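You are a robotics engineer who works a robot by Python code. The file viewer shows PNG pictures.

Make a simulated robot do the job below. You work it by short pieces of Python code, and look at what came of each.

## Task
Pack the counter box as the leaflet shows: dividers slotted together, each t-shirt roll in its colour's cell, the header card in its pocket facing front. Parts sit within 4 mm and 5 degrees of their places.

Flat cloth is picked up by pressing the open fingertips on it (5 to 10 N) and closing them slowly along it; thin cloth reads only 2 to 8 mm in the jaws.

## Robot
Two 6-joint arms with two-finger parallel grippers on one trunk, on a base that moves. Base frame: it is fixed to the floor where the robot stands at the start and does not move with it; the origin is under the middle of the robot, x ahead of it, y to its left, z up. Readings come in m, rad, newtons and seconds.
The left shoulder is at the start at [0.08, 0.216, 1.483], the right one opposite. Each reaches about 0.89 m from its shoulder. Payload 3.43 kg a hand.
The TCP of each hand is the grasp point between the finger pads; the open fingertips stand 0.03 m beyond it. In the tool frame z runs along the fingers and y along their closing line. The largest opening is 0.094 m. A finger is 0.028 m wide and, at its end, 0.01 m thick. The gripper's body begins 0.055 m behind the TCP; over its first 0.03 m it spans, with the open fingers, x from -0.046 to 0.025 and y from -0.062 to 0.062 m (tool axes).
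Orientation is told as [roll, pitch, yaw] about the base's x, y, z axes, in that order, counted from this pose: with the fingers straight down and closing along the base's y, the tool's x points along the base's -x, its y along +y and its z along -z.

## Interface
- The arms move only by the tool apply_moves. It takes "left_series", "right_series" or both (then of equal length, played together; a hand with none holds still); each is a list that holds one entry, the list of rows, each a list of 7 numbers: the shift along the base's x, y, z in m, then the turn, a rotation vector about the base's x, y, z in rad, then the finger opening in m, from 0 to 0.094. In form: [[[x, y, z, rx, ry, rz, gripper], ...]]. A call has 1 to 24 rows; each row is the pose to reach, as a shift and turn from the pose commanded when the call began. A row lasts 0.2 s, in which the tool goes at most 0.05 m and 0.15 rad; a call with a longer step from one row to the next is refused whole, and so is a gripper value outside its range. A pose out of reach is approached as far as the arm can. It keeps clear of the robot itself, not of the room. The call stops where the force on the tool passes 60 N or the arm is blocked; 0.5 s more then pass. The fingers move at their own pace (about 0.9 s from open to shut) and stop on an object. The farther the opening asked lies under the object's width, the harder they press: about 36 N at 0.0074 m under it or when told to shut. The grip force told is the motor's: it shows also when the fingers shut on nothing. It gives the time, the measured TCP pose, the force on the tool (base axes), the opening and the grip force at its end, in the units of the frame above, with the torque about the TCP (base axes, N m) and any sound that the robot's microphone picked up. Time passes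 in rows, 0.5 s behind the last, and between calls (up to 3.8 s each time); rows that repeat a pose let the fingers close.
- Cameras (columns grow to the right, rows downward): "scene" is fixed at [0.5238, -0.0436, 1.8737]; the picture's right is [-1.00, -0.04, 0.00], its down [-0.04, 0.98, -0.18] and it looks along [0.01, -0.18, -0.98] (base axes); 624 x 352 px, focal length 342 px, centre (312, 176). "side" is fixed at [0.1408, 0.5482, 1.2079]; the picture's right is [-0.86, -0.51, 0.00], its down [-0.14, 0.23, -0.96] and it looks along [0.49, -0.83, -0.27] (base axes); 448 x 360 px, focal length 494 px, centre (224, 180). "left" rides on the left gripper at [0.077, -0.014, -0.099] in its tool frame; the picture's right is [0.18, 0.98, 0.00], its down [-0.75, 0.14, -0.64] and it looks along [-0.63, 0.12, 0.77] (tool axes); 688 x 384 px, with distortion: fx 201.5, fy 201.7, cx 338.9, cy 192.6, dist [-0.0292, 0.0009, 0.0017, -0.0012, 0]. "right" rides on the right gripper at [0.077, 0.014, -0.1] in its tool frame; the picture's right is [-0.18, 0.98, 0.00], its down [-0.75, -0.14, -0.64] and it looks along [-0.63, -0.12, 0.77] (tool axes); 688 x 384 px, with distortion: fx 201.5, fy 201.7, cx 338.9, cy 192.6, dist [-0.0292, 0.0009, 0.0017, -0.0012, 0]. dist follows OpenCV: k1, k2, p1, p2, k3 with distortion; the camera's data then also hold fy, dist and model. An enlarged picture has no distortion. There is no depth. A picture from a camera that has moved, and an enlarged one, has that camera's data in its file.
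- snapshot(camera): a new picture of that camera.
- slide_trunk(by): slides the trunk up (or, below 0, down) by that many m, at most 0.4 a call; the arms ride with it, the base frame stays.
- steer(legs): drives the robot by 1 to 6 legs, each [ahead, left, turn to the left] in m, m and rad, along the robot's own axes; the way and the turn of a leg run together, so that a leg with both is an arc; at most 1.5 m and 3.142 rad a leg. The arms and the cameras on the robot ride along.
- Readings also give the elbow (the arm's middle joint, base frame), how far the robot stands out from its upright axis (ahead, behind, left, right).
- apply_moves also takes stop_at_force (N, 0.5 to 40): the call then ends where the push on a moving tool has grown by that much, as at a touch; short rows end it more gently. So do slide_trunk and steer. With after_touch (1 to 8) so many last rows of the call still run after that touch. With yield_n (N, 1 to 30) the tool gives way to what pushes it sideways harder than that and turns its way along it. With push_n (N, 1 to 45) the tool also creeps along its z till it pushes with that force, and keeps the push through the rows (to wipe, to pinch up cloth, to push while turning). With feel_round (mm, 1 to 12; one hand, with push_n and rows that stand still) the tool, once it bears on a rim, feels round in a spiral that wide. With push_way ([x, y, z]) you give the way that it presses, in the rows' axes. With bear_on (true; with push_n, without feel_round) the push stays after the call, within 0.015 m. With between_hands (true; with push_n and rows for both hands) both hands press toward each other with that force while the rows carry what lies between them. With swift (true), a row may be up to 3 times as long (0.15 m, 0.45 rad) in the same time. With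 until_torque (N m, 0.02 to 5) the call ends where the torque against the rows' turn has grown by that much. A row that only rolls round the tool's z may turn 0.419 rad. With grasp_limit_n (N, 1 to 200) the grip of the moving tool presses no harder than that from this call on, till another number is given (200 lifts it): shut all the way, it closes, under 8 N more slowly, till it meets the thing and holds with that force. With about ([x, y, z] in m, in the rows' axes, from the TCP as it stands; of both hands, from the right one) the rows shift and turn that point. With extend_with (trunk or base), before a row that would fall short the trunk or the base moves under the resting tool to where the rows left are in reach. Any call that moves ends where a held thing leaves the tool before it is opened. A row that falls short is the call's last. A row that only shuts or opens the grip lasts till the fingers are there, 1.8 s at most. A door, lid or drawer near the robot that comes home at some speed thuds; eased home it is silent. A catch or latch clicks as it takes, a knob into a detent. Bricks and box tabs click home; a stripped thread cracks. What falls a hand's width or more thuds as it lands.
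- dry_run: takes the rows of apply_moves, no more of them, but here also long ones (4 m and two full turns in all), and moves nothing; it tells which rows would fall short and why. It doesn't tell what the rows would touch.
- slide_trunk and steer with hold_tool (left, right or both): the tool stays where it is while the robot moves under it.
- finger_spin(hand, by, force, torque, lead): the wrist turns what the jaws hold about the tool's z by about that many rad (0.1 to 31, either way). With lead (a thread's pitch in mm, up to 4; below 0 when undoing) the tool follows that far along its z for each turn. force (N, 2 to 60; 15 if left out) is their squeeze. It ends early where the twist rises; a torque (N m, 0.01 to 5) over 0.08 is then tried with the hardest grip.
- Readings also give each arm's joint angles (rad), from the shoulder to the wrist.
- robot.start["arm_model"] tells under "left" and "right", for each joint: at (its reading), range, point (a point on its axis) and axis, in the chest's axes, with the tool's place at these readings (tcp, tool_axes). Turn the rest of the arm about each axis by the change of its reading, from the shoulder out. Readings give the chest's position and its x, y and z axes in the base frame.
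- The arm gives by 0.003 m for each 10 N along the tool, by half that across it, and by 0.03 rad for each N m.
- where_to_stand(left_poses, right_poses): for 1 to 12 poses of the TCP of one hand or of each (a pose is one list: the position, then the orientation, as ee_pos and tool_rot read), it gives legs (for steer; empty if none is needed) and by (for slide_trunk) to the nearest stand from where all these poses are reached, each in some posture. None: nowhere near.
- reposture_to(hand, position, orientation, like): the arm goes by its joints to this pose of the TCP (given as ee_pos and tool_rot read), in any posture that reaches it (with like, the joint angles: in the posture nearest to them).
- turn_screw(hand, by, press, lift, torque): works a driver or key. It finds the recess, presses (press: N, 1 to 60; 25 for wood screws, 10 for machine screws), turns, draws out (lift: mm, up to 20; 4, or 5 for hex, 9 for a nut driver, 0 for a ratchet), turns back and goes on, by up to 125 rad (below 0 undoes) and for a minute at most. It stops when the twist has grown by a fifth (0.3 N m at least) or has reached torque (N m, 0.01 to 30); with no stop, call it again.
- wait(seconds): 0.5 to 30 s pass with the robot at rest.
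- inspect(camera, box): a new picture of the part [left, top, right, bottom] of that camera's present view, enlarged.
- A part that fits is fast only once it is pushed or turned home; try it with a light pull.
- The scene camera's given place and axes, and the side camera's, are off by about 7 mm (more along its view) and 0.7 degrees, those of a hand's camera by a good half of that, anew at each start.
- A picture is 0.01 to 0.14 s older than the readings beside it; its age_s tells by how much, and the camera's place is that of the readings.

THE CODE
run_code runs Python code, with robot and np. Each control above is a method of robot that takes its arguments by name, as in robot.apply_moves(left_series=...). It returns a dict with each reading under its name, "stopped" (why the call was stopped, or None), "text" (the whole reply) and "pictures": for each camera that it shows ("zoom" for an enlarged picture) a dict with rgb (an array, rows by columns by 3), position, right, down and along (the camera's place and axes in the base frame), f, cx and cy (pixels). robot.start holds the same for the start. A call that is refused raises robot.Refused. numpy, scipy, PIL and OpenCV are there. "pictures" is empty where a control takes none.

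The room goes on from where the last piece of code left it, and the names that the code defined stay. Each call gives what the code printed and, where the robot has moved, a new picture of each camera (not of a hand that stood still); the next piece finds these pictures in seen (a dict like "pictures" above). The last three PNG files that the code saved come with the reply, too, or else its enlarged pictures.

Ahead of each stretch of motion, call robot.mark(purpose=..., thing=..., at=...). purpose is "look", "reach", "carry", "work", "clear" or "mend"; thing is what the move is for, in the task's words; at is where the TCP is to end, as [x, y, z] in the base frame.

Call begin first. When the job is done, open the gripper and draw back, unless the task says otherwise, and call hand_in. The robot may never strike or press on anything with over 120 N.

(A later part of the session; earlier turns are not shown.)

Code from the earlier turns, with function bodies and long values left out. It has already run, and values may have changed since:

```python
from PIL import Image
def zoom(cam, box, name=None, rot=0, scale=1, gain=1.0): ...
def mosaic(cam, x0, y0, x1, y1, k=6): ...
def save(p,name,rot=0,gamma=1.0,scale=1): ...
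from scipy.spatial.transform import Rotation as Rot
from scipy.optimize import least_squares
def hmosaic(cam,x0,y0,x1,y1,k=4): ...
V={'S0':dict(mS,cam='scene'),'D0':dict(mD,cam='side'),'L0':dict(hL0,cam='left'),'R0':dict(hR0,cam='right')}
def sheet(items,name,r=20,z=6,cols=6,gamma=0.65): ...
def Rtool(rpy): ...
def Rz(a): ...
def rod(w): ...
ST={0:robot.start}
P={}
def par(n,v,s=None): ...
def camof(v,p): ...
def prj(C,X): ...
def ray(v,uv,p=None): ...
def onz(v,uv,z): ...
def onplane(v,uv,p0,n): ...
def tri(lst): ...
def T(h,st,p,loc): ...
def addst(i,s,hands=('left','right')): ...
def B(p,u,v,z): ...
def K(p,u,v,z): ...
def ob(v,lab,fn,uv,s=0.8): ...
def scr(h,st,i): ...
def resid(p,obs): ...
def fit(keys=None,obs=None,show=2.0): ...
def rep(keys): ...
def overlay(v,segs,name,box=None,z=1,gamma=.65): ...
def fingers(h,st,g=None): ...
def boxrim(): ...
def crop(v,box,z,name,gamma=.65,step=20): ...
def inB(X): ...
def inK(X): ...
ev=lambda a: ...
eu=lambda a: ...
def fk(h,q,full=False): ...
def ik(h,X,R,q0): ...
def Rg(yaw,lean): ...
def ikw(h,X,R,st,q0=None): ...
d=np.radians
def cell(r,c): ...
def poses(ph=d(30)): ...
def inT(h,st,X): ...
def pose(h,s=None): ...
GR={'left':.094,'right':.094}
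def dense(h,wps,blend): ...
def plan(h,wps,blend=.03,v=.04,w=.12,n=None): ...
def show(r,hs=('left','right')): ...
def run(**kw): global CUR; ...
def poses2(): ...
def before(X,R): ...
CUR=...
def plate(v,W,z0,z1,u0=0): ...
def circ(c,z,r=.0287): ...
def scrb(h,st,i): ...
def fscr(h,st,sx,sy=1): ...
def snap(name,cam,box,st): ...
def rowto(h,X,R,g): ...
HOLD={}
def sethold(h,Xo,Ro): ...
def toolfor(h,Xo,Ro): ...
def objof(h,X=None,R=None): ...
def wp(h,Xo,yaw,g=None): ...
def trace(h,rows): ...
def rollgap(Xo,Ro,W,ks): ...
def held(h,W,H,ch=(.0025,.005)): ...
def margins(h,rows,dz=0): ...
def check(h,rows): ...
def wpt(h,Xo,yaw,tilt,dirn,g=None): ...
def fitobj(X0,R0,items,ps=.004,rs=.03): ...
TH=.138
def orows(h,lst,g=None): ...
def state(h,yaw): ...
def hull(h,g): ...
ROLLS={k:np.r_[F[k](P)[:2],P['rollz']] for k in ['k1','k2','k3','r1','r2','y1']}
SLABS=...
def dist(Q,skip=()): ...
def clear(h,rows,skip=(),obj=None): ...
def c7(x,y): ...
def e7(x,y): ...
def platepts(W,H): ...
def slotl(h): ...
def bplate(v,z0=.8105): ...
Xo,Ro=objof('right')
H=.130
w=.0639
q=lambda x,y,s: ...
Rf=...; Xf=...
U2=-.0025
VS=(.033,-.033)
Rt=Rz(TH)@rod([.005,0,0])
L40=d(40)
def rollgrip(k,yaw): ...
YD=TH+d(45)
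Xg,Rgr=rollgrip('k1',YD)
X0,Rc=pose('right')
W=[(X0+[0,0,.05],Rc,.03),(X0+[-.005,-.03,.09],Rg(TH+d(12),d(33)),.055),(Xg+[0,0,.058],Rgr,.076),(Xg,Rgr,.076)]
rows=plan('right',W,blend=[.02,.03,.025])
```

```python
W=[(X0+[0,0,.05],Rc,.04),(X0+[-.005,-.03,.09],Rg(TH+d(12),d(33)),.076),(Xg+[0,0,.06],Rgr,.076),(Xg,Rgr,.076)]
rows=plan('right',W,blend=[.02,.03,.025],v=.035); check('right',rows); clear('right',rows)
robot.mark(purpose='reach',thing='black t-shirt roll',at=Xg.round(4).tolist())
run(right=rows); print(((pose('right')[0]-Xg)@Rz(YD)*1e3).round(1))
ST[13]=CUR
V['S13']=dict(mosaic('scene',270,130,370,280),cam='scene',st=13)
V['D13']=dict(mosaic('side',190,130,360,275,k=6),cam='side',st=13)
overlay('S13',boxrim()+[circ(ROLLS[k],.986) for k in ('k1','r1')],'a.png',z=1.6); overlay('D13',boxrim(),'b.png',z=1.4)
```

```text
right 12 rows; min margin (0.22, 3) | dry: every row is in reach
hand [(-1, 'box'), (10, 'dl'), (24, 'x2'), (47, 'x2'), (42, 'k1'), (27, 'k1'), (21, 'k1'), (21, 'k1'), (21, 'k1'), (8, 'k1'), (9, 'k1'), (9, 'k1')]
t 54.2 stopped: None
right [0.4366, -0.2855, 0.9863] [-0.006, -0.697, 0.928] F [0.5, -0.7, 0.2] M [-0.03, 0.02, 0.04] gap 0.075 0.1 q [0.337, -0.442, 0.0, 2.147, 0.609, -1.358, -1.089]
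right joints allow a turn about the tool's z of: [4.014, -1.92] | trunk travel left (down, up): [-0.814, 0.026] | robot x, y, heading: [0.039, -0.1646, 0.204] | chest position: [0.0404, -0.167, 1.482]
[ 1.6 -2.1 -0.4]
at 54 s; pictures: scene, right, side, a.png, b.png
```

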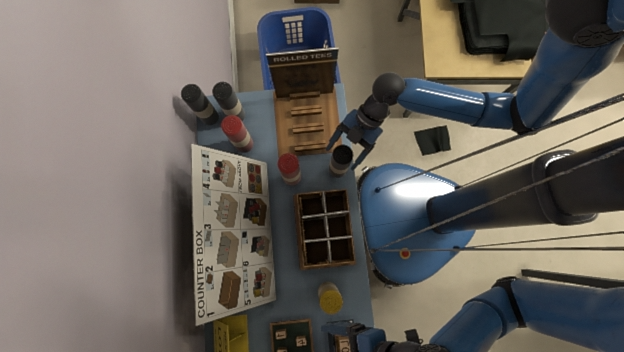

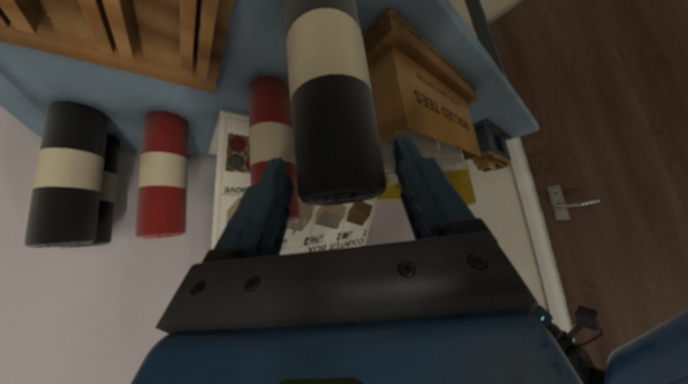

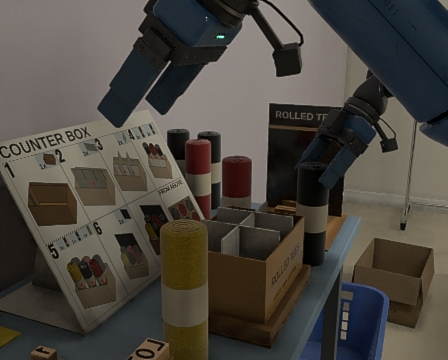

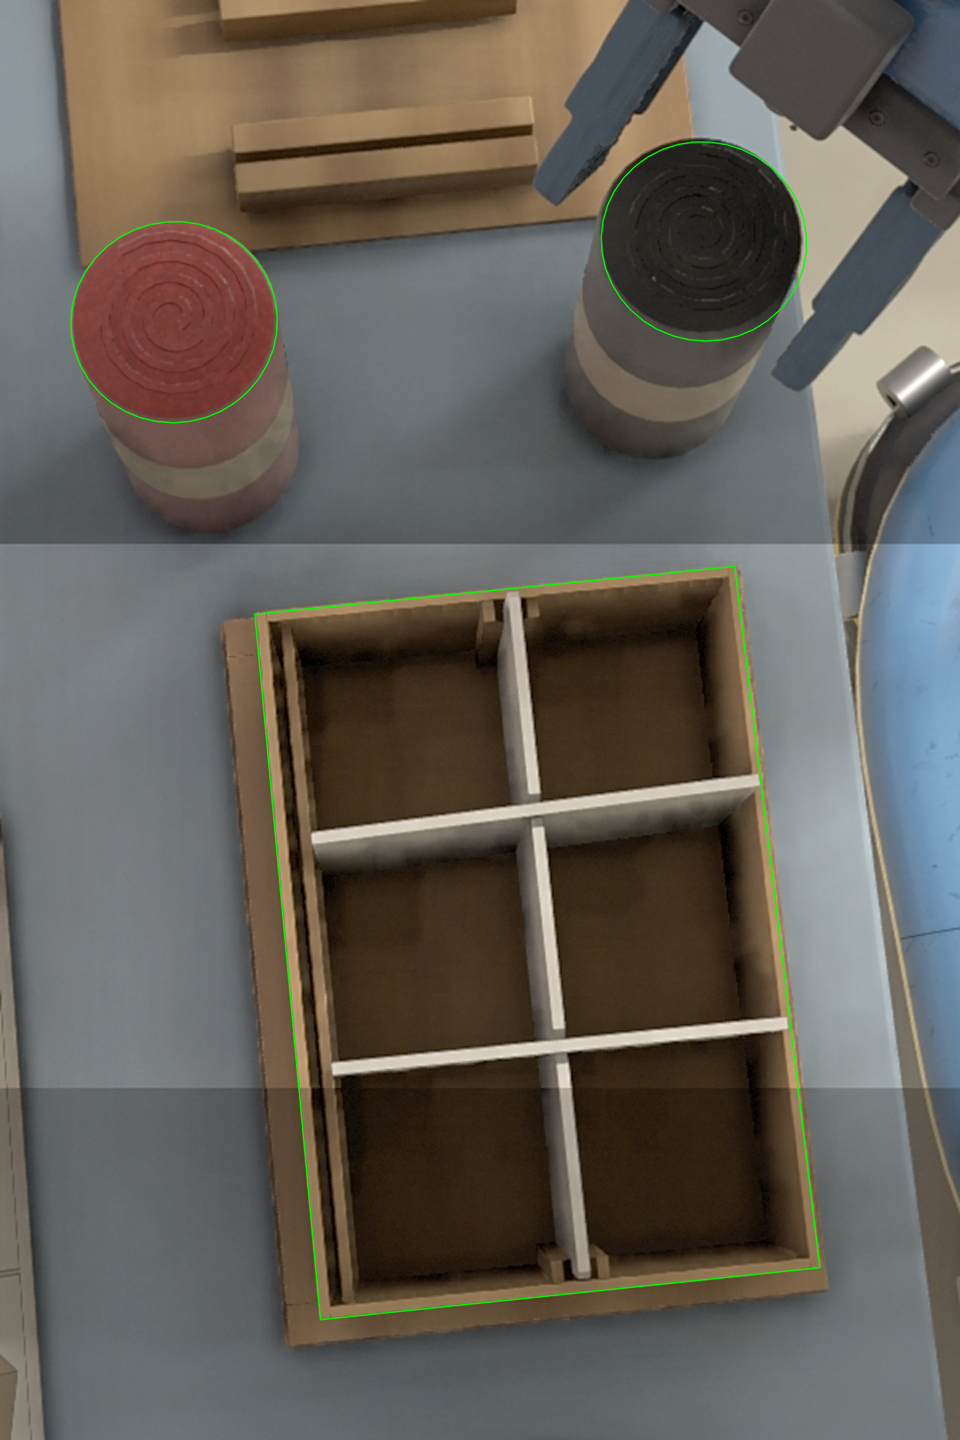

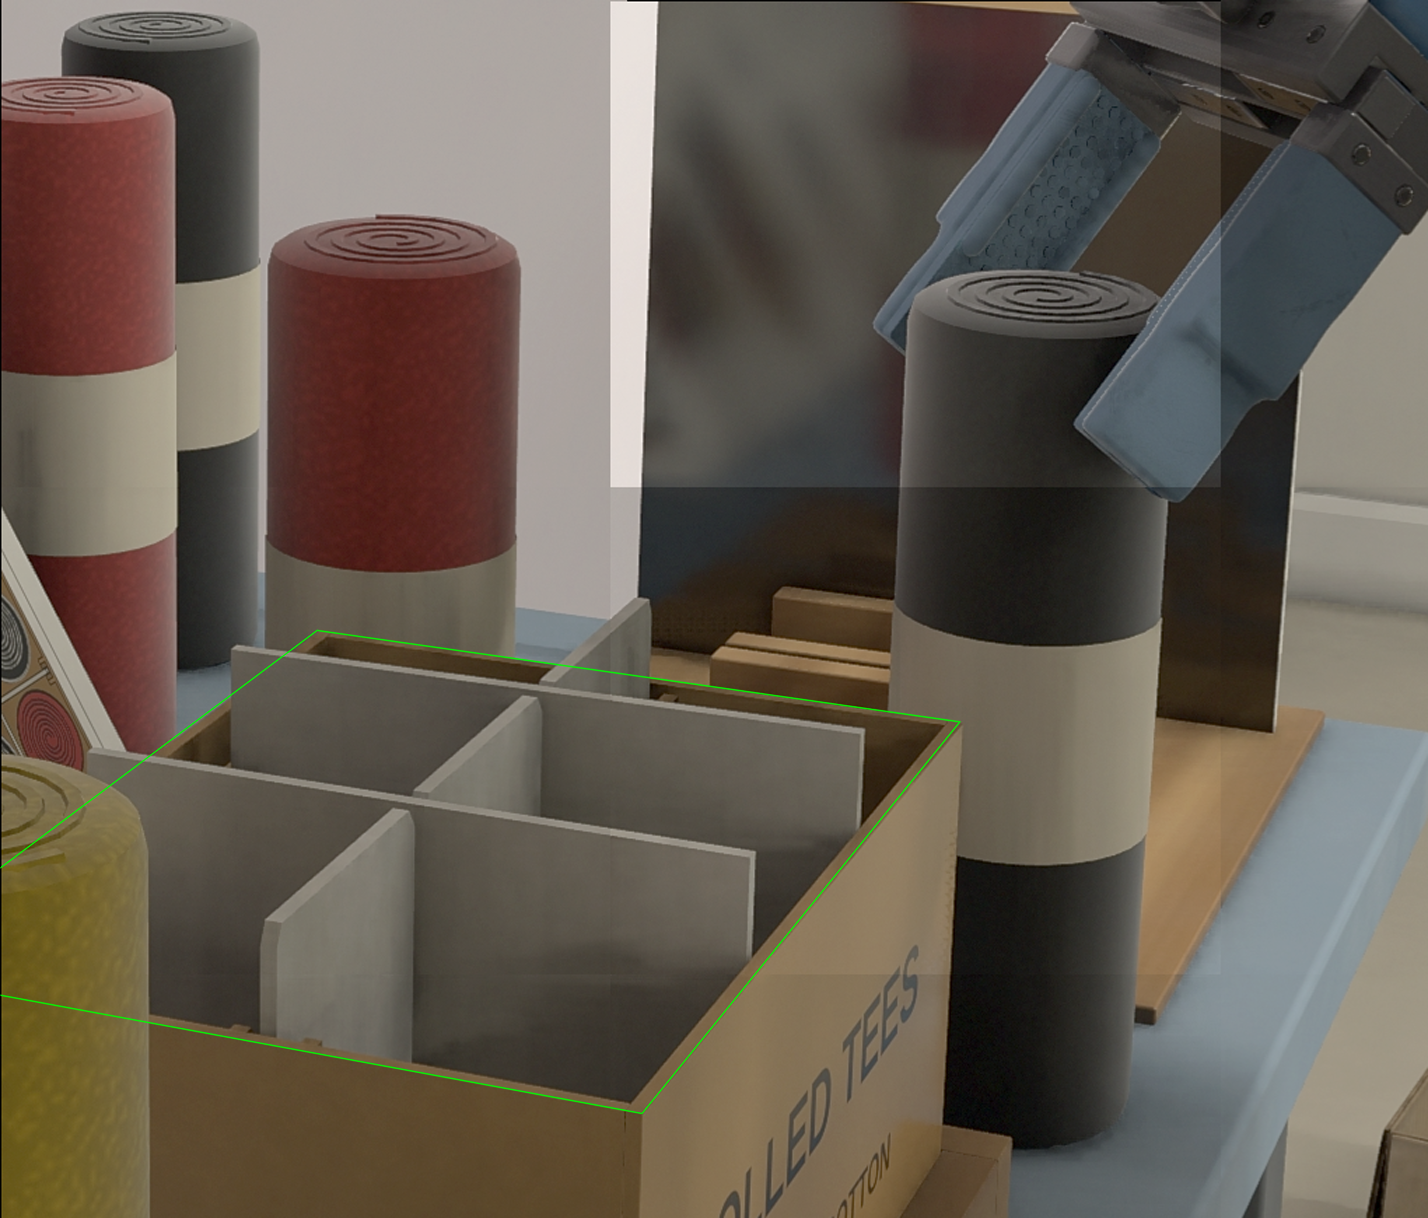

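```python
from scipy.ndimage import map_coordinates, gaussian_filter1d
def sil(C,X,a,r,h,s):
    c=X+a*h; e=C[0]-c; e=e-a*(e@a); D=np.linalg.norm(e); e/=D; n=np.cross(a,e); k=r/D
    return c+r*(k*e+s*np.sqrt(max(0,1-k*k))*n)
def edgepts(v,X,a,r,hs,rng):
    C=camof(v,P); im=V[v]['rgb'].astype(np.float32); im=np.sqrt(im); out=[]
    for s in (-1,1):
        for h in hs:
            p3=sil(C,X,a,r,h,s); p=prj(C,p3); p2=prj(C,sil(C,X,a,r,h+.005,s)); t=(p2-p)/np.linalg.norm(p2-p); n=np.array([-t[1],t[0]])
            m=max(4,rng*C[2]/((p3-C[0])@C[1][:,2])); o=np.arange(-m-2,m+2,.5)
            G=p+o[:,None,None]*n+np.arange(-2,3)[None,:,None]*t-.5
            if G.min()<2 or G[...,0].max()>im.shape[1]-3 or G[...,1].max()>im.shape[0]-3: continue
            pr=np.stack([map_coordinates(im[...,c],[G[...,1],G[...,0]],order=1).mean(1) for c in range(3)],1)
            g=np.linalg.norm(gaussian_filter1d(pr,2,axis=0,order=1),axis=1)[4:-4]; i=g.argmax()
            if g[i]>.12 and 0<i<len(g)-1: out.append((v,s,h,p+o[4+i]*n))
    return out
def fitroll(X,a,views,tilt=.03,rng=.004,name=None,r0=.0288,hs=None):
    x=np.zeros(5); X=np.array(X,float); a=np.array(a,float)
    hs=np.r_[np.arange(.012,.062,.005),np.arange(.075,.112,.008),np.arange(.125,.183,.005)] if hs is None else hs
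    def un(x): b=a+[x[2],x[3],0]; return X+[x[0]-x[2]*.17,x[1]-x[3]*.17,0],b/np.linalg.norm(b),r0+x[4]
    Cs={v:camof(v,P) for v in views}
    for rg in (rng,rng/2.5):
        E=sum([edgepts(v,*un(x),hs,rg) for v in views],[])
        def f(x):
            Xc,b,r=un(x); o=[]
            for v,s,h,uv in E:
                t,R,fo,cx,cy=Cs[v]; dd=R@np.array([(uv[0]-cx)/fo,(uv[1]-cy)/fo,1]); n=np.cross(dd,b); o.append((abs((Xc-t)@n)/np.linalg.norm(n)-r)/.0005)
            return np.r_[o,x[:2]/.005,x[2:4]/tilt,x[4]/.0002]
        s=least_squares(f,x,x_scale=1e-3,loss='cauchy' if tilt>.001 else 'soft_l1'); x=s.x
    Xc,b,r=un(x); res=s.fun[:len(E)]
    print({v:(int(sum(abs(q)<1.5 for q,e in zip(res,E) if e[0]==v)),sum(e[0]==v for e in E)) for v in views},'r',round(r*1e3,2),'bottom',inB(Xc).tolist(),'top',inB(Xc+b*.19).tolist())
    if name:
        ims=[]
        for v in views:
            C=Cs[v]; segs=[[sil(C,Xc,b,r,h,s_) for h in (.005,.185)] for s_ in (-1,1)]+[circ(Xc+b*.185,Xc[2]+.185,r)]
            pp=prj(C,np.vstack(segs)); Hh,Ww=V[v]['rgb'].shape[:2]
            bx=[max(0,pp[:,0].min()-70),max(0,pp[:,1].min()-70),min(Ww,pp[:,0].max()+70),min(Hh,pp[:,1].max()+140)]
            t=overlay(v,segs,None,bx,min(900/(bx[3]-bx[1]),600/(bx[2]-bx[0])),.55); ims.append(np.pad(t,((0,max(0,905-t.shape[0])),(0,4),(0,0)))[:905])
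        Image.fromarray(np.hstack(ims)).save(name)
    return Xc,b
V['R13']=dict(hmosaic('right',0,0,440,260,3),cam='right',st=13)
TZ=.8007
for k,vs in {'k1':['S0','D0','L0','R13'],'r1':['S0','D0','R1','R4'],'r2':['S0','D0','R4','R1'],'k2':['S0','D0','R1','L0'],'k3':['S0','D0','L0'],'y1':['S0','D0','L0']}.items():
    print(k,inB(ROLLS[k]).tolist(),end=' ')
    Xc,b=fitroll(np.r_[ROLLS[k][:2],TZ],[0,0,1],vs,tilt=1e-4,name={'k1':'a.png','k3':'b.png'}.get(k)); ROLLS[k]=np.r_[Xc[:2],P['rollz']]
```

```text
k1 [-65.6, -183.5, 990.7] {'S0': (34, 50), 'D0': (31, 46), 'L0': (45, 47), 'R13': (32, 37)} r 28.91 bottom [-64.6, -184.2, 800.7] top [-64.6, -184.2, 990.7]
r1 [83.7, -175.2, 990.7] {'S0': (47, 50), 'D0': (28, 28), 'R1': (43, 45), 'R4': (30, 34)} r 29.16 bottom [83.4, -174.6, 800.7] top [83.4, -174.6, 990.7]
r2 [227.2, -297.3, 990.7] {'S0': (52, 53), 'D0': (39, 47), 'R4': (49, 49), 'R1': (47, 47)} r 29.09 bottom [227.2, -296.7, 800.7] top [227.2, -296.7, 990.7]
k2 [247.6, -400.0, 990.7] {'S0': (39, 45), 'D0': (28, 29), 'R1': (35, 41), 'L0': (30, 35)} r 28.85 bottom [247.4, -399.3, 800.7] top [247.4, -399.3, 990.7]
k3 [334.6, -401.3, 990.7] {'S0': (48, 53), 'D0': (11, 25), 'L0': (1, 18)} r 29.11 bottom [336.9, -405.3, 800.7] top [336.9, -405.3, 990.7]
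y1 [8.6, 185.6, 990.7] {'S0': (49, 52), 'D0': (49, 51), 'L0': (54, 54)} r 29.1 bottom [8.3, 185.7, 800.7] top [8.3, 185.7, 990.7]
at 54 s; pictures: b.png
```

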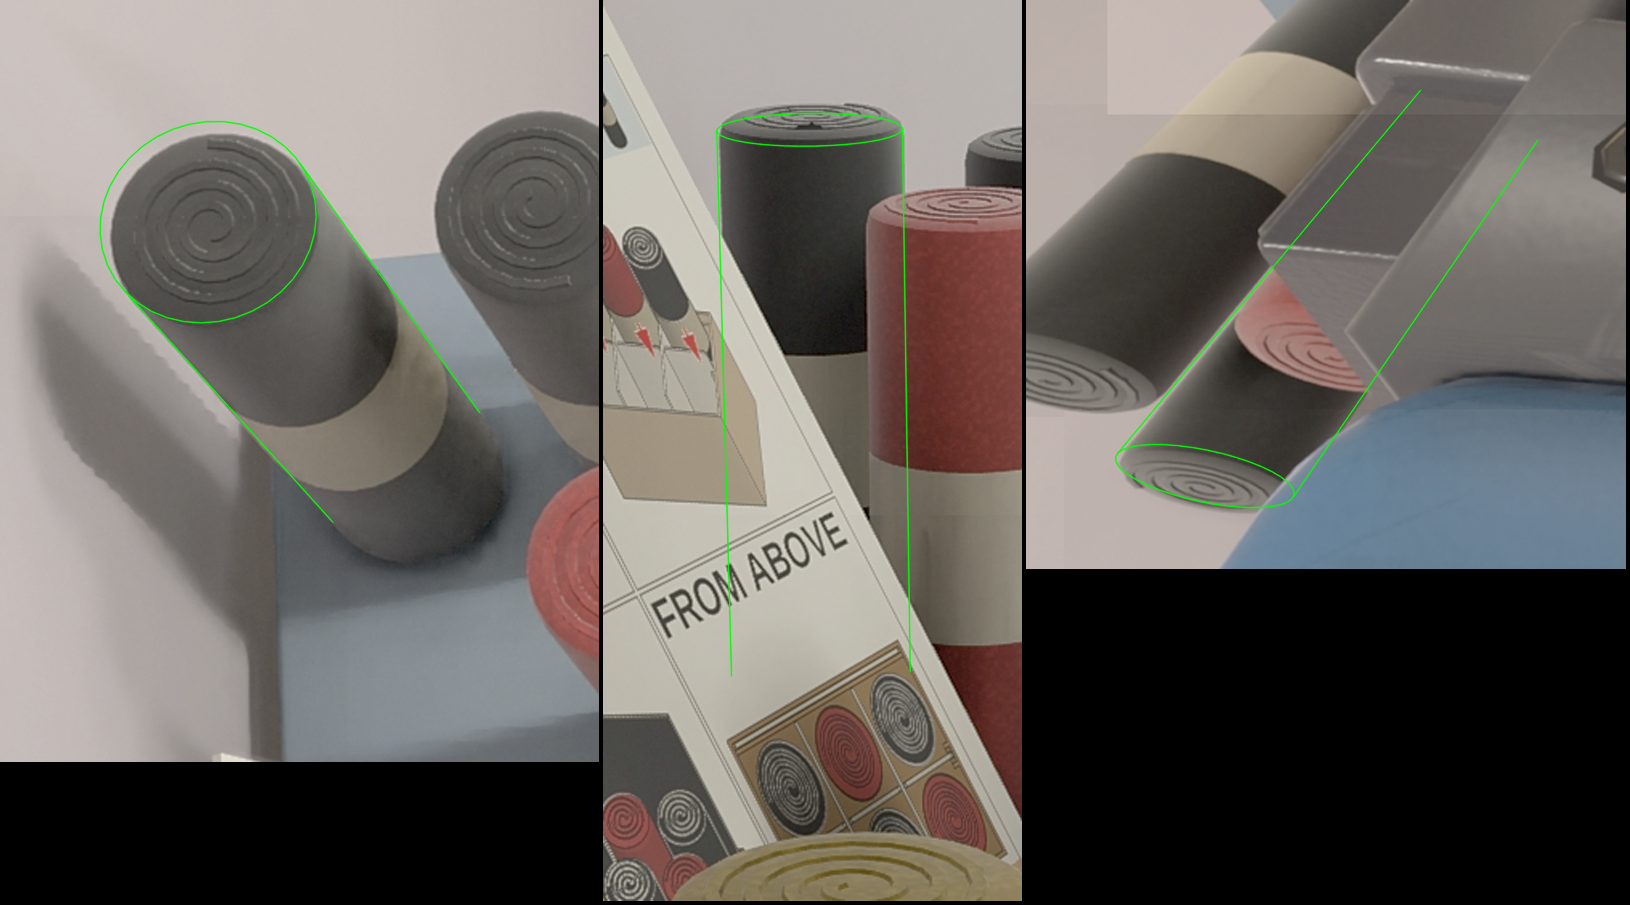

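```python
ROLLS['k3']=B(P,.3346,-.4008,P['rollz'])
run(right=[[0,0,0,0,0,0,.04]],grasp_limit_n=25)
def rollpts():
    return np.array([[.029*np.cos(a),.029*np.sin(a),z] for a in np.linspace(0,2*np.pi,24,endpoint=False) for z in np.linspace(0,.19,20)]+[[r*np.cos(a),r*np.sin(a),0] for r in (.005,.012,.02) for a in np.linspace(0,2*np.pi,16)])
def takeroll(h,k,yaw):
    X,R=pose(h); c=ROLLS.pop(k); c=c-R[:,1]*((c-X)@R[:,1]-.0003); sethold(h,np.r_[c[:2],TZ],Rz(yaw)); print('hold',(HOLD[h][0]*1e3).round(1))
takeroll('right','k1',YD)
UC=-.0035
def cellB(r,c,z): return B(P,UC+(.0329 if r=='b' else -.0329),c*.0659-.0003,z)
Xo,Ro=objof('right')
W=[wp('right',Xo+[0,0,.03],YD),wp('right',B(P,-.005,-.16,.96),YD),wp('right',cellB('b',1,.96),YD),wp('right',cellB('b',1,.948),YD)]
rows=plan('right',W,blend=[.02,.02,.015]); print(margins('right',rows)); clear('right',rows,obj=rollpts())
print('left hand',inB(pose('left')[0]))
```

```text
t 55.4 stopped: None
right [0.4365, -0.2857, 0.9868] [-0.003, -0.694, 0.927] F [0.0, 0.0, 0.3] M [-0.02, 0.03, -0.03] gap 0.0572 23.7 q [0.339, -0.442, 0.0, 2.145, 0.607, -1.361, -1.089]
left_mean force: [-0.11, 0.2, -0.29] | right_mean force: [-0.19, 0.29, 0.12] | right joints allow a turn about the tool's z of: [4.014, -1.92] | trunk travel left (down, up): [-0.814, 0.026] | robot x, y, heading: [0.039, -0.1646, 0.204] | chest position: [0.0403, -0.167, 1.482]
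hold [-15.2  -0.3 186.1]
[(0.38, 3), (0.32, 3), (0.25, 3), (0.2, 3), (0.15, 3), (0.14, 3), (0.15, 3), (0.18, 3), (0.23, 3), (0.28, 3), (0.35, 3), (0.4, 3), (0.43, 3)]
hand [(72, 'box'), (82, 'r1'), (80, 'r1'), (86, 'r1'), (99, 'r1'), (116, 'r1'), (128, 'r1'), (131, 'r1'), (141, 'r1'), (158, 'r1'), (157, 'y1'), (142, 'y1'), (131, 'y1')]
load [(55, 'box'), (53, 'box'), (47, 'box'), (41, 'box'), (37, 'box'), (26, 'dl'), (19, 'dl'), (19, 'dl'), (19, 'dl'), (19, 'dl'), (19, 'dl'), (17, 'x1'), (7, 'dl')]
left hand [   9.8  249.3 1159.6]
at 55 s; pictures: scene, right, side
```

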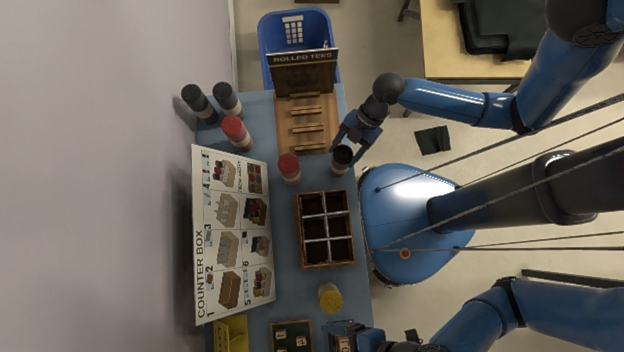

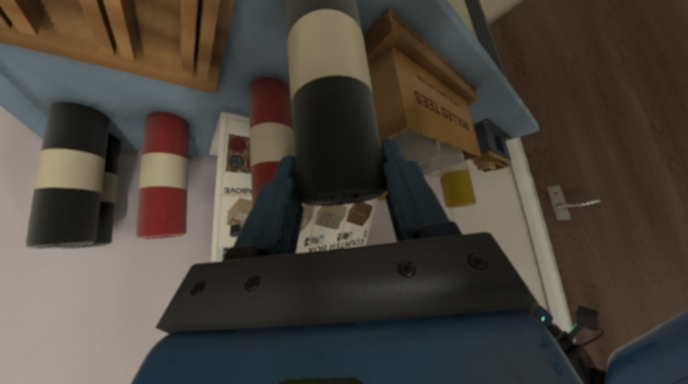

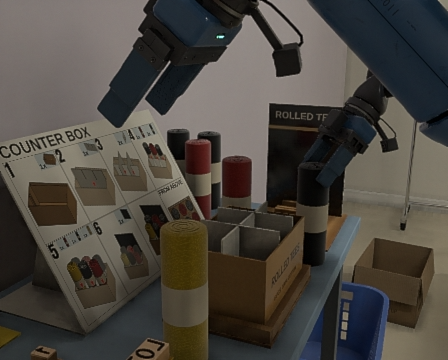

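```python
rows=plan('right',W,blend=[.02,.035,.015],v=.036); check('right',rows)
robot.mark(purpose='carry',thing='black t-shirt roll',at=wp('right',cellB('b',1,.811),YD)[0].round(4).tolist())
run(right=rows); state('right',YD)
NS=[13]
def lookroll(h,name='a.png'):
    NS[0]+=1; n=NS[0]; ST[n]=CUR; Xo,Ro=objof(h); a=Ro[:,2]
    vs=[]
    for cam,pre,ref,k in (('side','D','D0',5),('scene','S','S0',6)):
        t,R,f,cx,cy=camof(ref,P); b=robot.start['pictures'][cam]
        pp=prj((t,R,b['f'],b['cx'],b['cy']),np.array([Xo-[0,0,.04],Xo+a*.19]))
        V[pre+str(n)]=dict(mosaic(cam,int(pp[:,0].min()-42),max(0,int(pp[:,1].min()-22)),int(pp[:,0].max()+42),int(pp[:,1].max()+22),k),cam=cam,st=n); vs.append(pre+str(n))
    V['H'+str(n)]=dict(hmosaic(h,230,0,450,230,3),cam=h,st=n); vs.append('H'+str(n))
    Xc,b=fitroll(Xo,a,vs,name=name,r0=.029)
    ax=np.cross(a,b); return Xc,rod(ax)@Ro
Xf,Rf=lookroll('right')
```

```text
right 14 rows; min margin (0.14, 3) | dry: every row is in reach
t 58.6 stopped: None
right [0.4953, -0.0256, 1.135] [-0.004, -0.694, 0.927] F [-0.6, 0.3, -1.6] M [-0.02, 0.02, -0.02] gap 0.0572 23.6 q [-0.543, 0.096, 0.0, 2.142, 0.113, -1.55, -0.145]
right joints allow a turn about the tool's z of: [3.142, -2.793] | trunk travel left (down, up): [-0.814, 0.026] | robot x, y, heading: [0.039, -0.1646, 0.204] | chest position: [0.0404, -0.1674, 1.482]
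obj [30.0, 64.8, 948.9] [-0.0008 -0.     -0.0006]
{'D14': (41, 49), 'S14': (36, 36), 'H14': (16, 38)} r 28.87 bottom [28.0, 66.5, 948.9] top [28.1, 65.6, 1138.9]
at 59 s; pictures: scene, right, side, a.png
```

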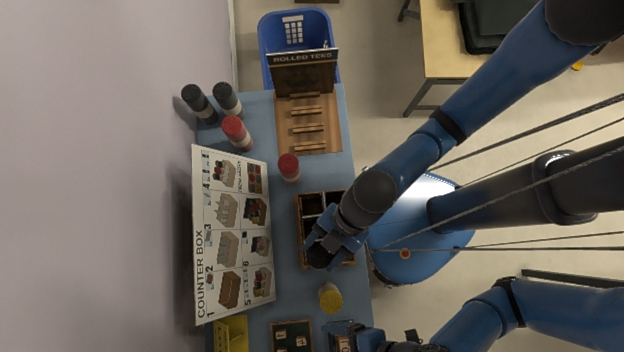

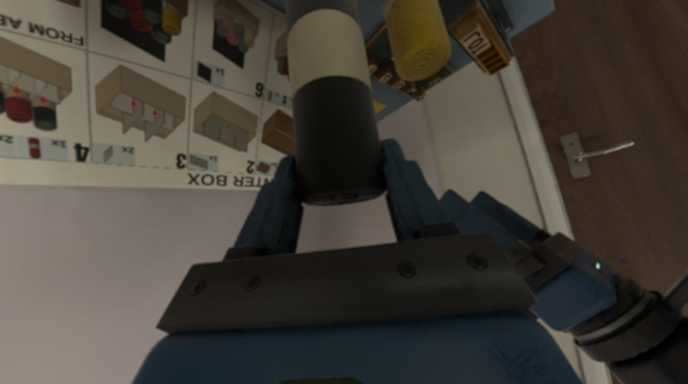

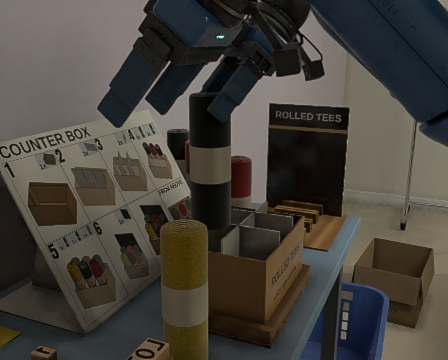

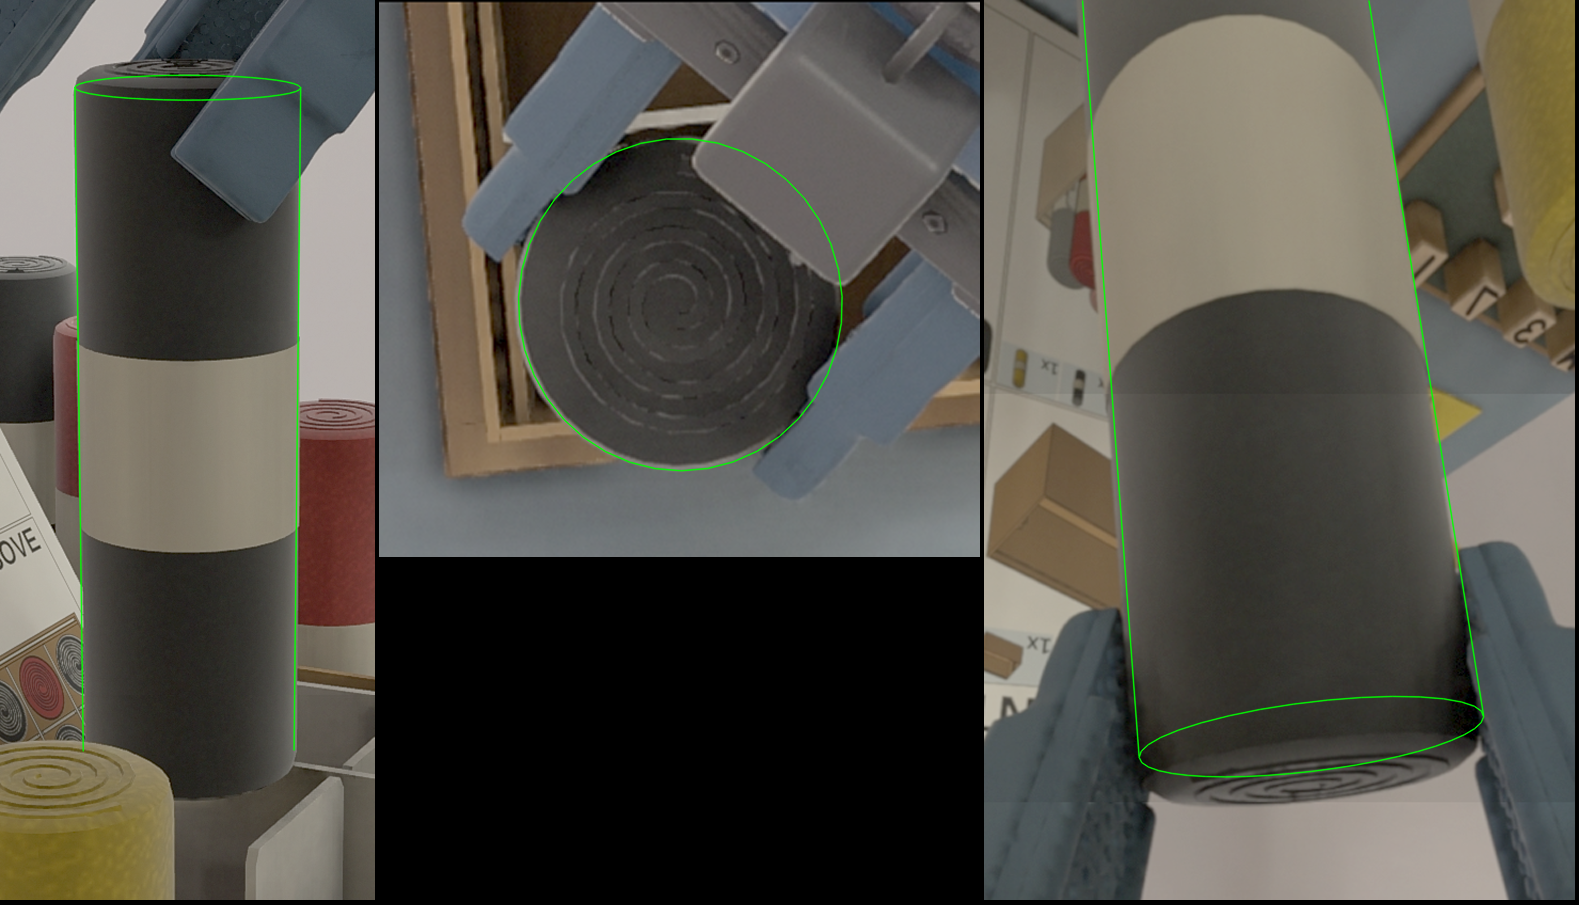

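```python
def lower(h,Xf,Rf,r,c,yaw,gain=.6):
    sethold(h,Xf,Rf); Xc=cellB(r,c,0); Xt=Xf+gain*(Xc-Xf)
    Rt=rod(gain*np.cross(Rf[:,2],[0,0,1]))@Rf
    rows=np.array([rowto(h,*toolfor(h,np.r_[Xt[:2],z],Rt),GR[h]) for z in (.944,.937,.92,.895,.87,.845,.825,.816,.812,.809)])
    check(h,rows); run(**{h:rows},stop_at_force=6); state(h,yaw)
lower('right',Xf,Rf,'b',1,YD)
```

```text
right 10 rows; min margin (0.44, 3) | dry: every row is in reach
t 64.5 stopped: None
right [0.4947, -0.0248, 0.9969] [-0.005, -0.696, 0.929] F [-0.1, 0.2, 0.4] M [0.0, 0.0, -0.01] gap 0.0572 23.9 q [-0.543, -0.028, 0.0, 1.824, 0.126, -1.114, -0.199]
right joints allow a turn about the tool's z of: [3.142, -2.793] | trunk travel left (down, up): [-0.814, 0.026] | robot x, y, heading: [0.039, -0.1646, 0.204] | chest position: [0.0404, -0.167, 1.482]
obj [27.8, 67.6, 810.8] [ 0.0033 -0.0051  0.0007]
at 65 s; pictures: scene, right, side
```

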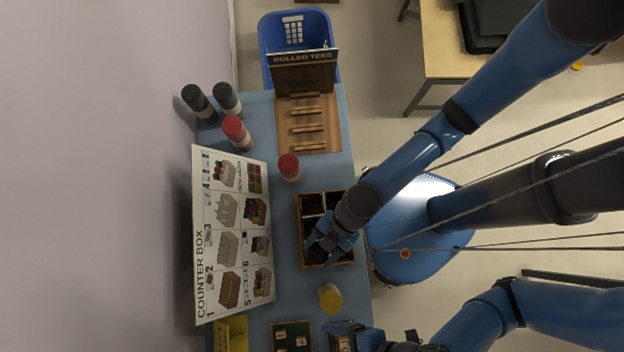

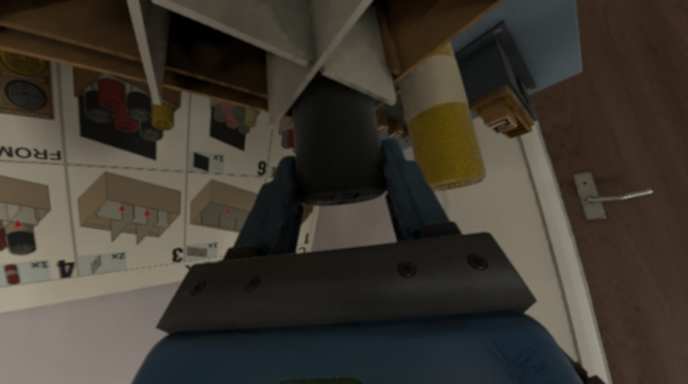

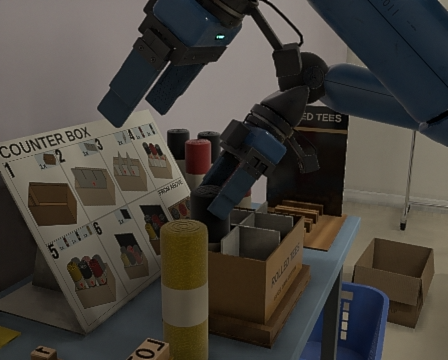

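```python
ST[20]=CUR
V['S20']=dict(mosaic('scene',295,225,350,280),cam='scene',st=20)
V['D20']=dict(mosaic('side',175,170,270,260,k=6),cam='side',st=20)
def cellsq(r,c,z): x=cellB(r,c,z); return [x+Rz(TH)@np.array([a,b,0])*.0314 for a,b in [(1,1),(1,-1),(-1,-1),(-1,1),(1,1)]]
Xo,Ro=objof('right'); top=Xo+Ro[:,2]*.185
sg=[circ(cellB('b',1,0),.996,.029),(circ(top,.996,.029),(255,0,0))]
overlay('S20',sg+boxrim(),'a.png',z=3.5,gamma=.5); overlay('D20',sg,'b.png',z=2,gamma=.5)
```

```text
at 65 s; pictures: a.png, b.png
```

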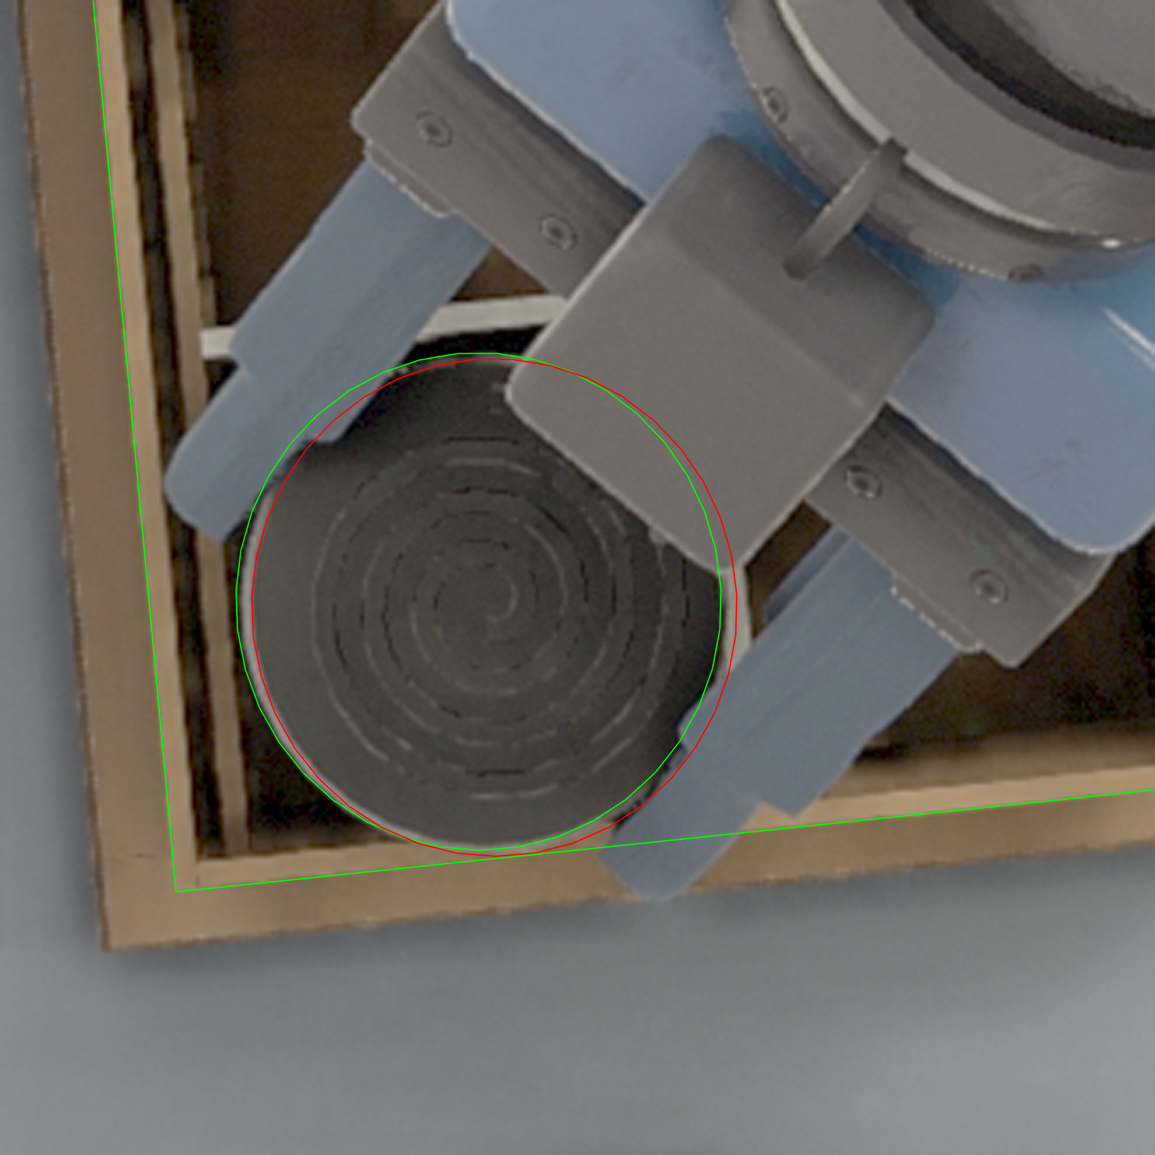

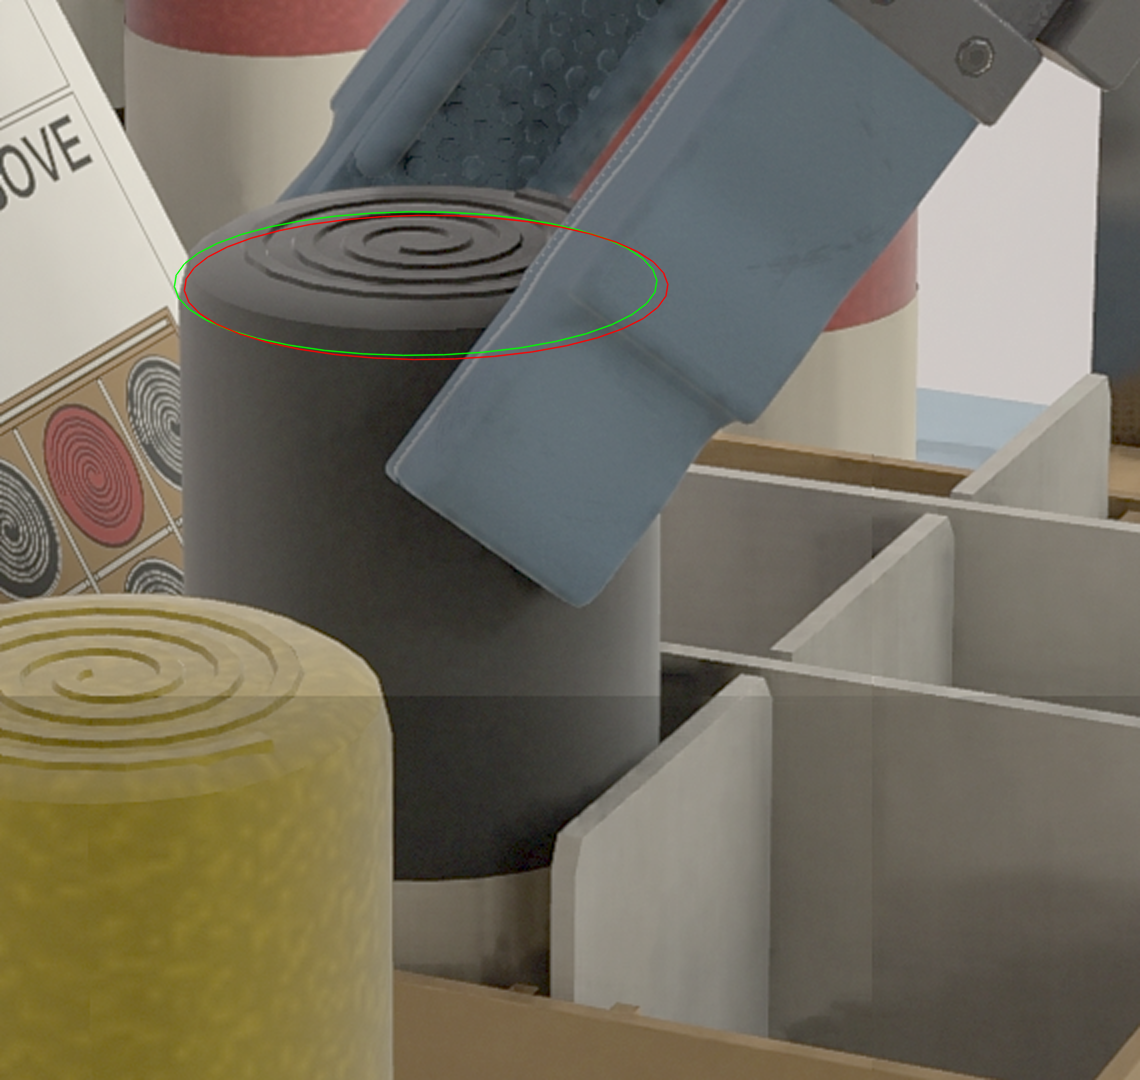

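```python
def release(h,thing,key,r,c,g=.069):
    X0,Rc=pose(h); robot.mark(purpose='clear',thing=thing,at=(X0-Rc[:,2]*.06).round(4).tolist())
    run(**{h:[[0,0,0,0,0,0,g]]}); ROLLS[key]=cellB(r,c,1.001)
def reachroll(h,k,yaw,mid=(),z=1.055,go=True,thing=''):
    Xg,Rgr=rollgrip(k,yaw); X0,Rc=pose(h); back=-Rc[:,2].copy(); back[2]=0
    W=[(np.r_[(X0+back*.03)[:2],z],Rc,.072)]+list(mid)+[(np.r_[(Xg-.02*eu(yaw))[:2],z-.005],Rgr,.078),(Xg,Rgr,.078)]
    rows=plan(h,W,blend=.03); check(h,rows); clear(h,rows)
    if go: goreach(h,k,yaw,rows,thing)
    return rows
def goreach(h,k,yaw,rows,thing):
    Xg,Rgr=rollgrip(k,yaw); robot.mark(purpose='reach',thing=thing,at=Xg.round(4).tolist())
    run(**{h:rows}); print('off',((pose(h)[0]-Xg)@Rz(yaw)*1e3).round(1))
release('right','black t-shirt roll','b1','b',1)
rows=reachroll('right','r1',YD,go=False)
```

```text
t 65.3 stopped: None
right [0.495, -0.025, 0.9945] [-0.005, -0.696, 0.929] F [0.5, -0.4, 1.0] M [0.01, 0.0, -0.02] gap 0.0687 0.0 q [-0.543, -0.028, 0.0, 1.82, 0.126, -1.108, -0.199]
left_mean force: [-0.17, -0.14, 0.05] | right_mean force: [-0.1, -0.08, 0.53] | right joints allow a turn about the tool's z of: [3.142, -2.793] | trunk travel left (down, up): [-0.814, 0.026] | robot x, y, heading: [0.0391, -0.1646, 0.204] | chest position: [0.0405, -0.1668, 1.482]
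right 11 rows; min margin (0.48, 3) | dry: every row is in reach
hand [(5, 'b1'), (5, 'b1'), (11, 'b1'), (27, 'b1'), (42, 'b1'), (35, 'r1'), (29, 'r1'), (28, 'r1'), (13, 'r1'), (10, 'r1'), (10, 'r1')]
at 65 s; pictures: scene, right, side
```

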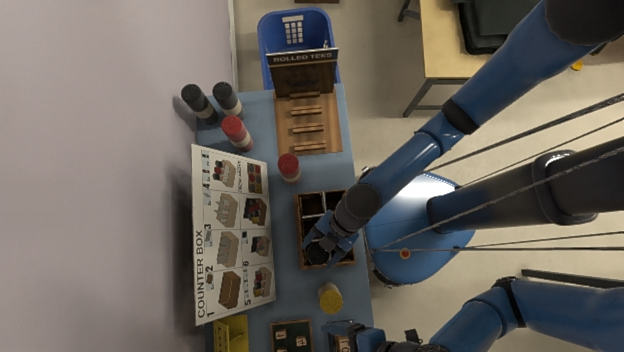

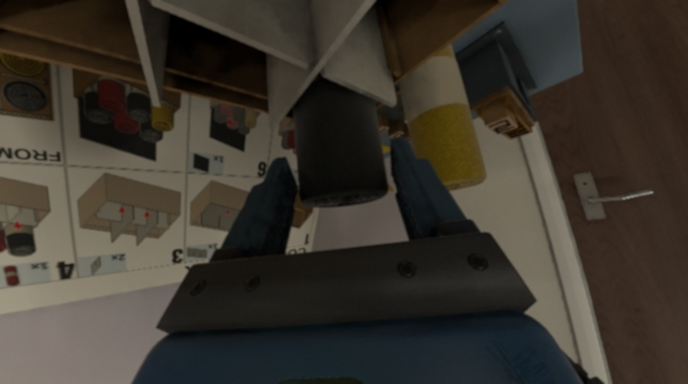

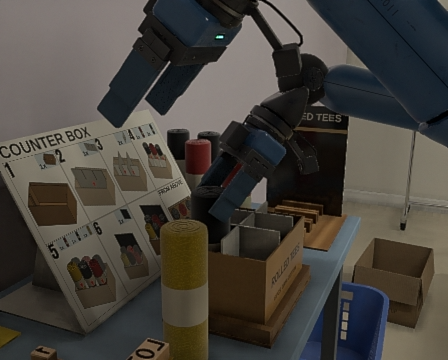

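```python
def griproll(h,k,yaw):
    Xg,Rgr=rollgrip(k,yaw); e=Xg-pose(h)[0]
    assert CUR['stopped'] is None and np.linalg.norm(e)<.006 and np.linalg.norm(CUR[h+'_contact_force'])<3
    e=e-.0006*ev(yaw)*(h=='right')
    if np.linalg.norm(e)>.0018: e=.7*e; rows=[np.r_[e,0,0,0,.07],np.r_[e,0,0,0,.04]]
    else: rows=[[0,0,0,0,0,0,.04]]
    run(**{h:rows},grasp_limit_n=25); takeroll(h,k,yaw)
goreach('right','r1',YD,rows,'red t-shirt roll')
griproll('right','r1',YD)
Xo,Ro=objof('right')
W=[wp('right',np.r_[Xo[:2],.962],YD),wp('right',cellB('b',0,.962)-.002*ev(TH),YD),wp('right',cellB('b',0,.949)-.001*ev(TH),YD)]
rows=plan('right',W,blend=[.04,.015],v=.036); check('right',rows); clear('right',rows,obj=rollpts())
```

```text
t 67.9 stopped: None
right [0.5805, -0.2552, 0.9875] [-0.006, -0.698, 0.924] F [1.2, 0.4, 0.1] M [-0.05, 0.03, 0.01] gap 0.0778 0.1 q [0.192, -0.047, 0.0, 1.817, 0.548, -1.333, -0.927]
right joints allow a turn about the tool's z of: [3.84, -2.094] | trunk travel left (down, up): [-0.814, 0.026] | robot x, y, heading: [0.039, -0.1646, 0.204] | chest position: [0.0405, -0.1669, 1.482]
off [0.9 0.4 0.8]
t 69.3 stopped: None
right [0.581, -0.2554, 0.9879] [-0.006, -0.698, 0.924] F [0.9, -0.3, 0.2] M [0.0, 0.0, -0.03] gap 0.0563 23.3 q [0.194, -0.047, 0.0, 1.817, 0.546, -1.333, -0.927]
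left_mean force: [-0.07, 0.17, -0.32] | right_mean force: [0.05, -0.18, 0.44] | right joints allow a turn about the tool's z of: [3.84, -2.094] | trunk travel left (down, up): [-0.814, 0.026] | robot x, y, heading: [0.039, -0.1646, 0.204] | chest position: [0.0404, -0.167, 1.482]
hold [-15.3  -0.3 187.2]
right 12 rows; min margin (0.26, 5) | dry: every row is in reach
hand [(64, 'box'), (74, 'box'), (94, 'box'), (120, 'dl'), (145, 'r2'), (168, 'r2'), (179, 'b1'), (156, 'b1'), (137, 'b1'), (124, 'b1'), (117, 'b1'), (106, 'b1')]
load [(46, 'box'), (46, 'box'), (46, 'box'), (46, 'box'), (45, 'box'), (43, 'box'), (40, 'box'), (33, 'x2'), (21, 'x2'), (21, 'x2'), (12, 'b1'), (8, 'x2')]
at 69 s; pictures: scene, right, side
```

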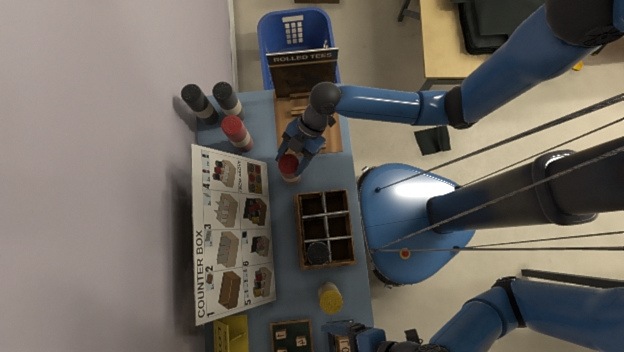

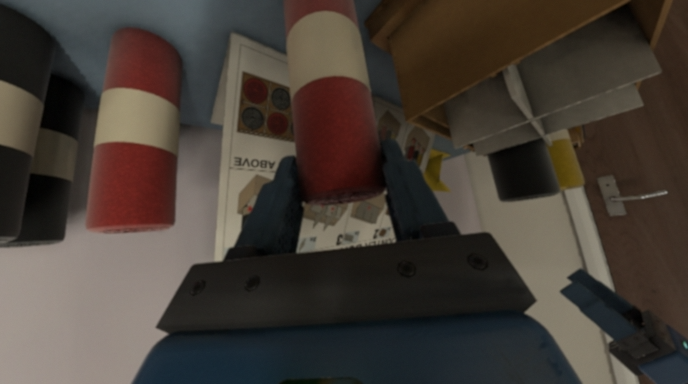

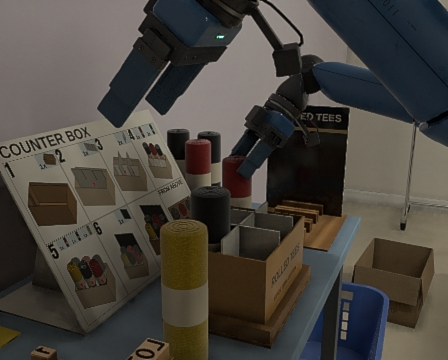

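```python
NS[0]=20
robot.mark(purpose='carry',thing='red t-shirt roll',at=wp('right',cellB('b',0,.811),YD)[0].round(4).tolist())
run(right=rows); state('right',YD)
Xf,Rf=lookroll('right'); print('target',inB(cellB('b',0,0)))
```

```text
t 72.1 stopped: None
right [0.5047, -0.0918, 1.1346] [-0.005, -0.695, 0.924] F [0.1, -0.2, -1.2] M [-0.04, -0.01, -0.02] gap 0.0563 22.9 q [-0.367, 0.012, 0.0, 2.243, 0.22, -1.59, -0.274]
right joints allow a turn about the tool's z of: [3.142, -2.618] | trunk travel left (down, up): [-0.814, 0.026] | robot x, y, heading: [0.039, -0.1646, 0.204] | chest position: [0.0406, -0.1674, 1.482]
obj [29.7, -2.2, 947.4] [0.0008 0.003  0.0006]
{'D21': (45, 45), 'S21': (54, 54), 'H21': (36, 39)} r 29.06 bottom [30.7, -2.9, 947.4] top [29.5, -0.6, 1137.3]
target [29.4 -0.3  0. ]
at 72 s; pictures: scene, right, side, a.png
```

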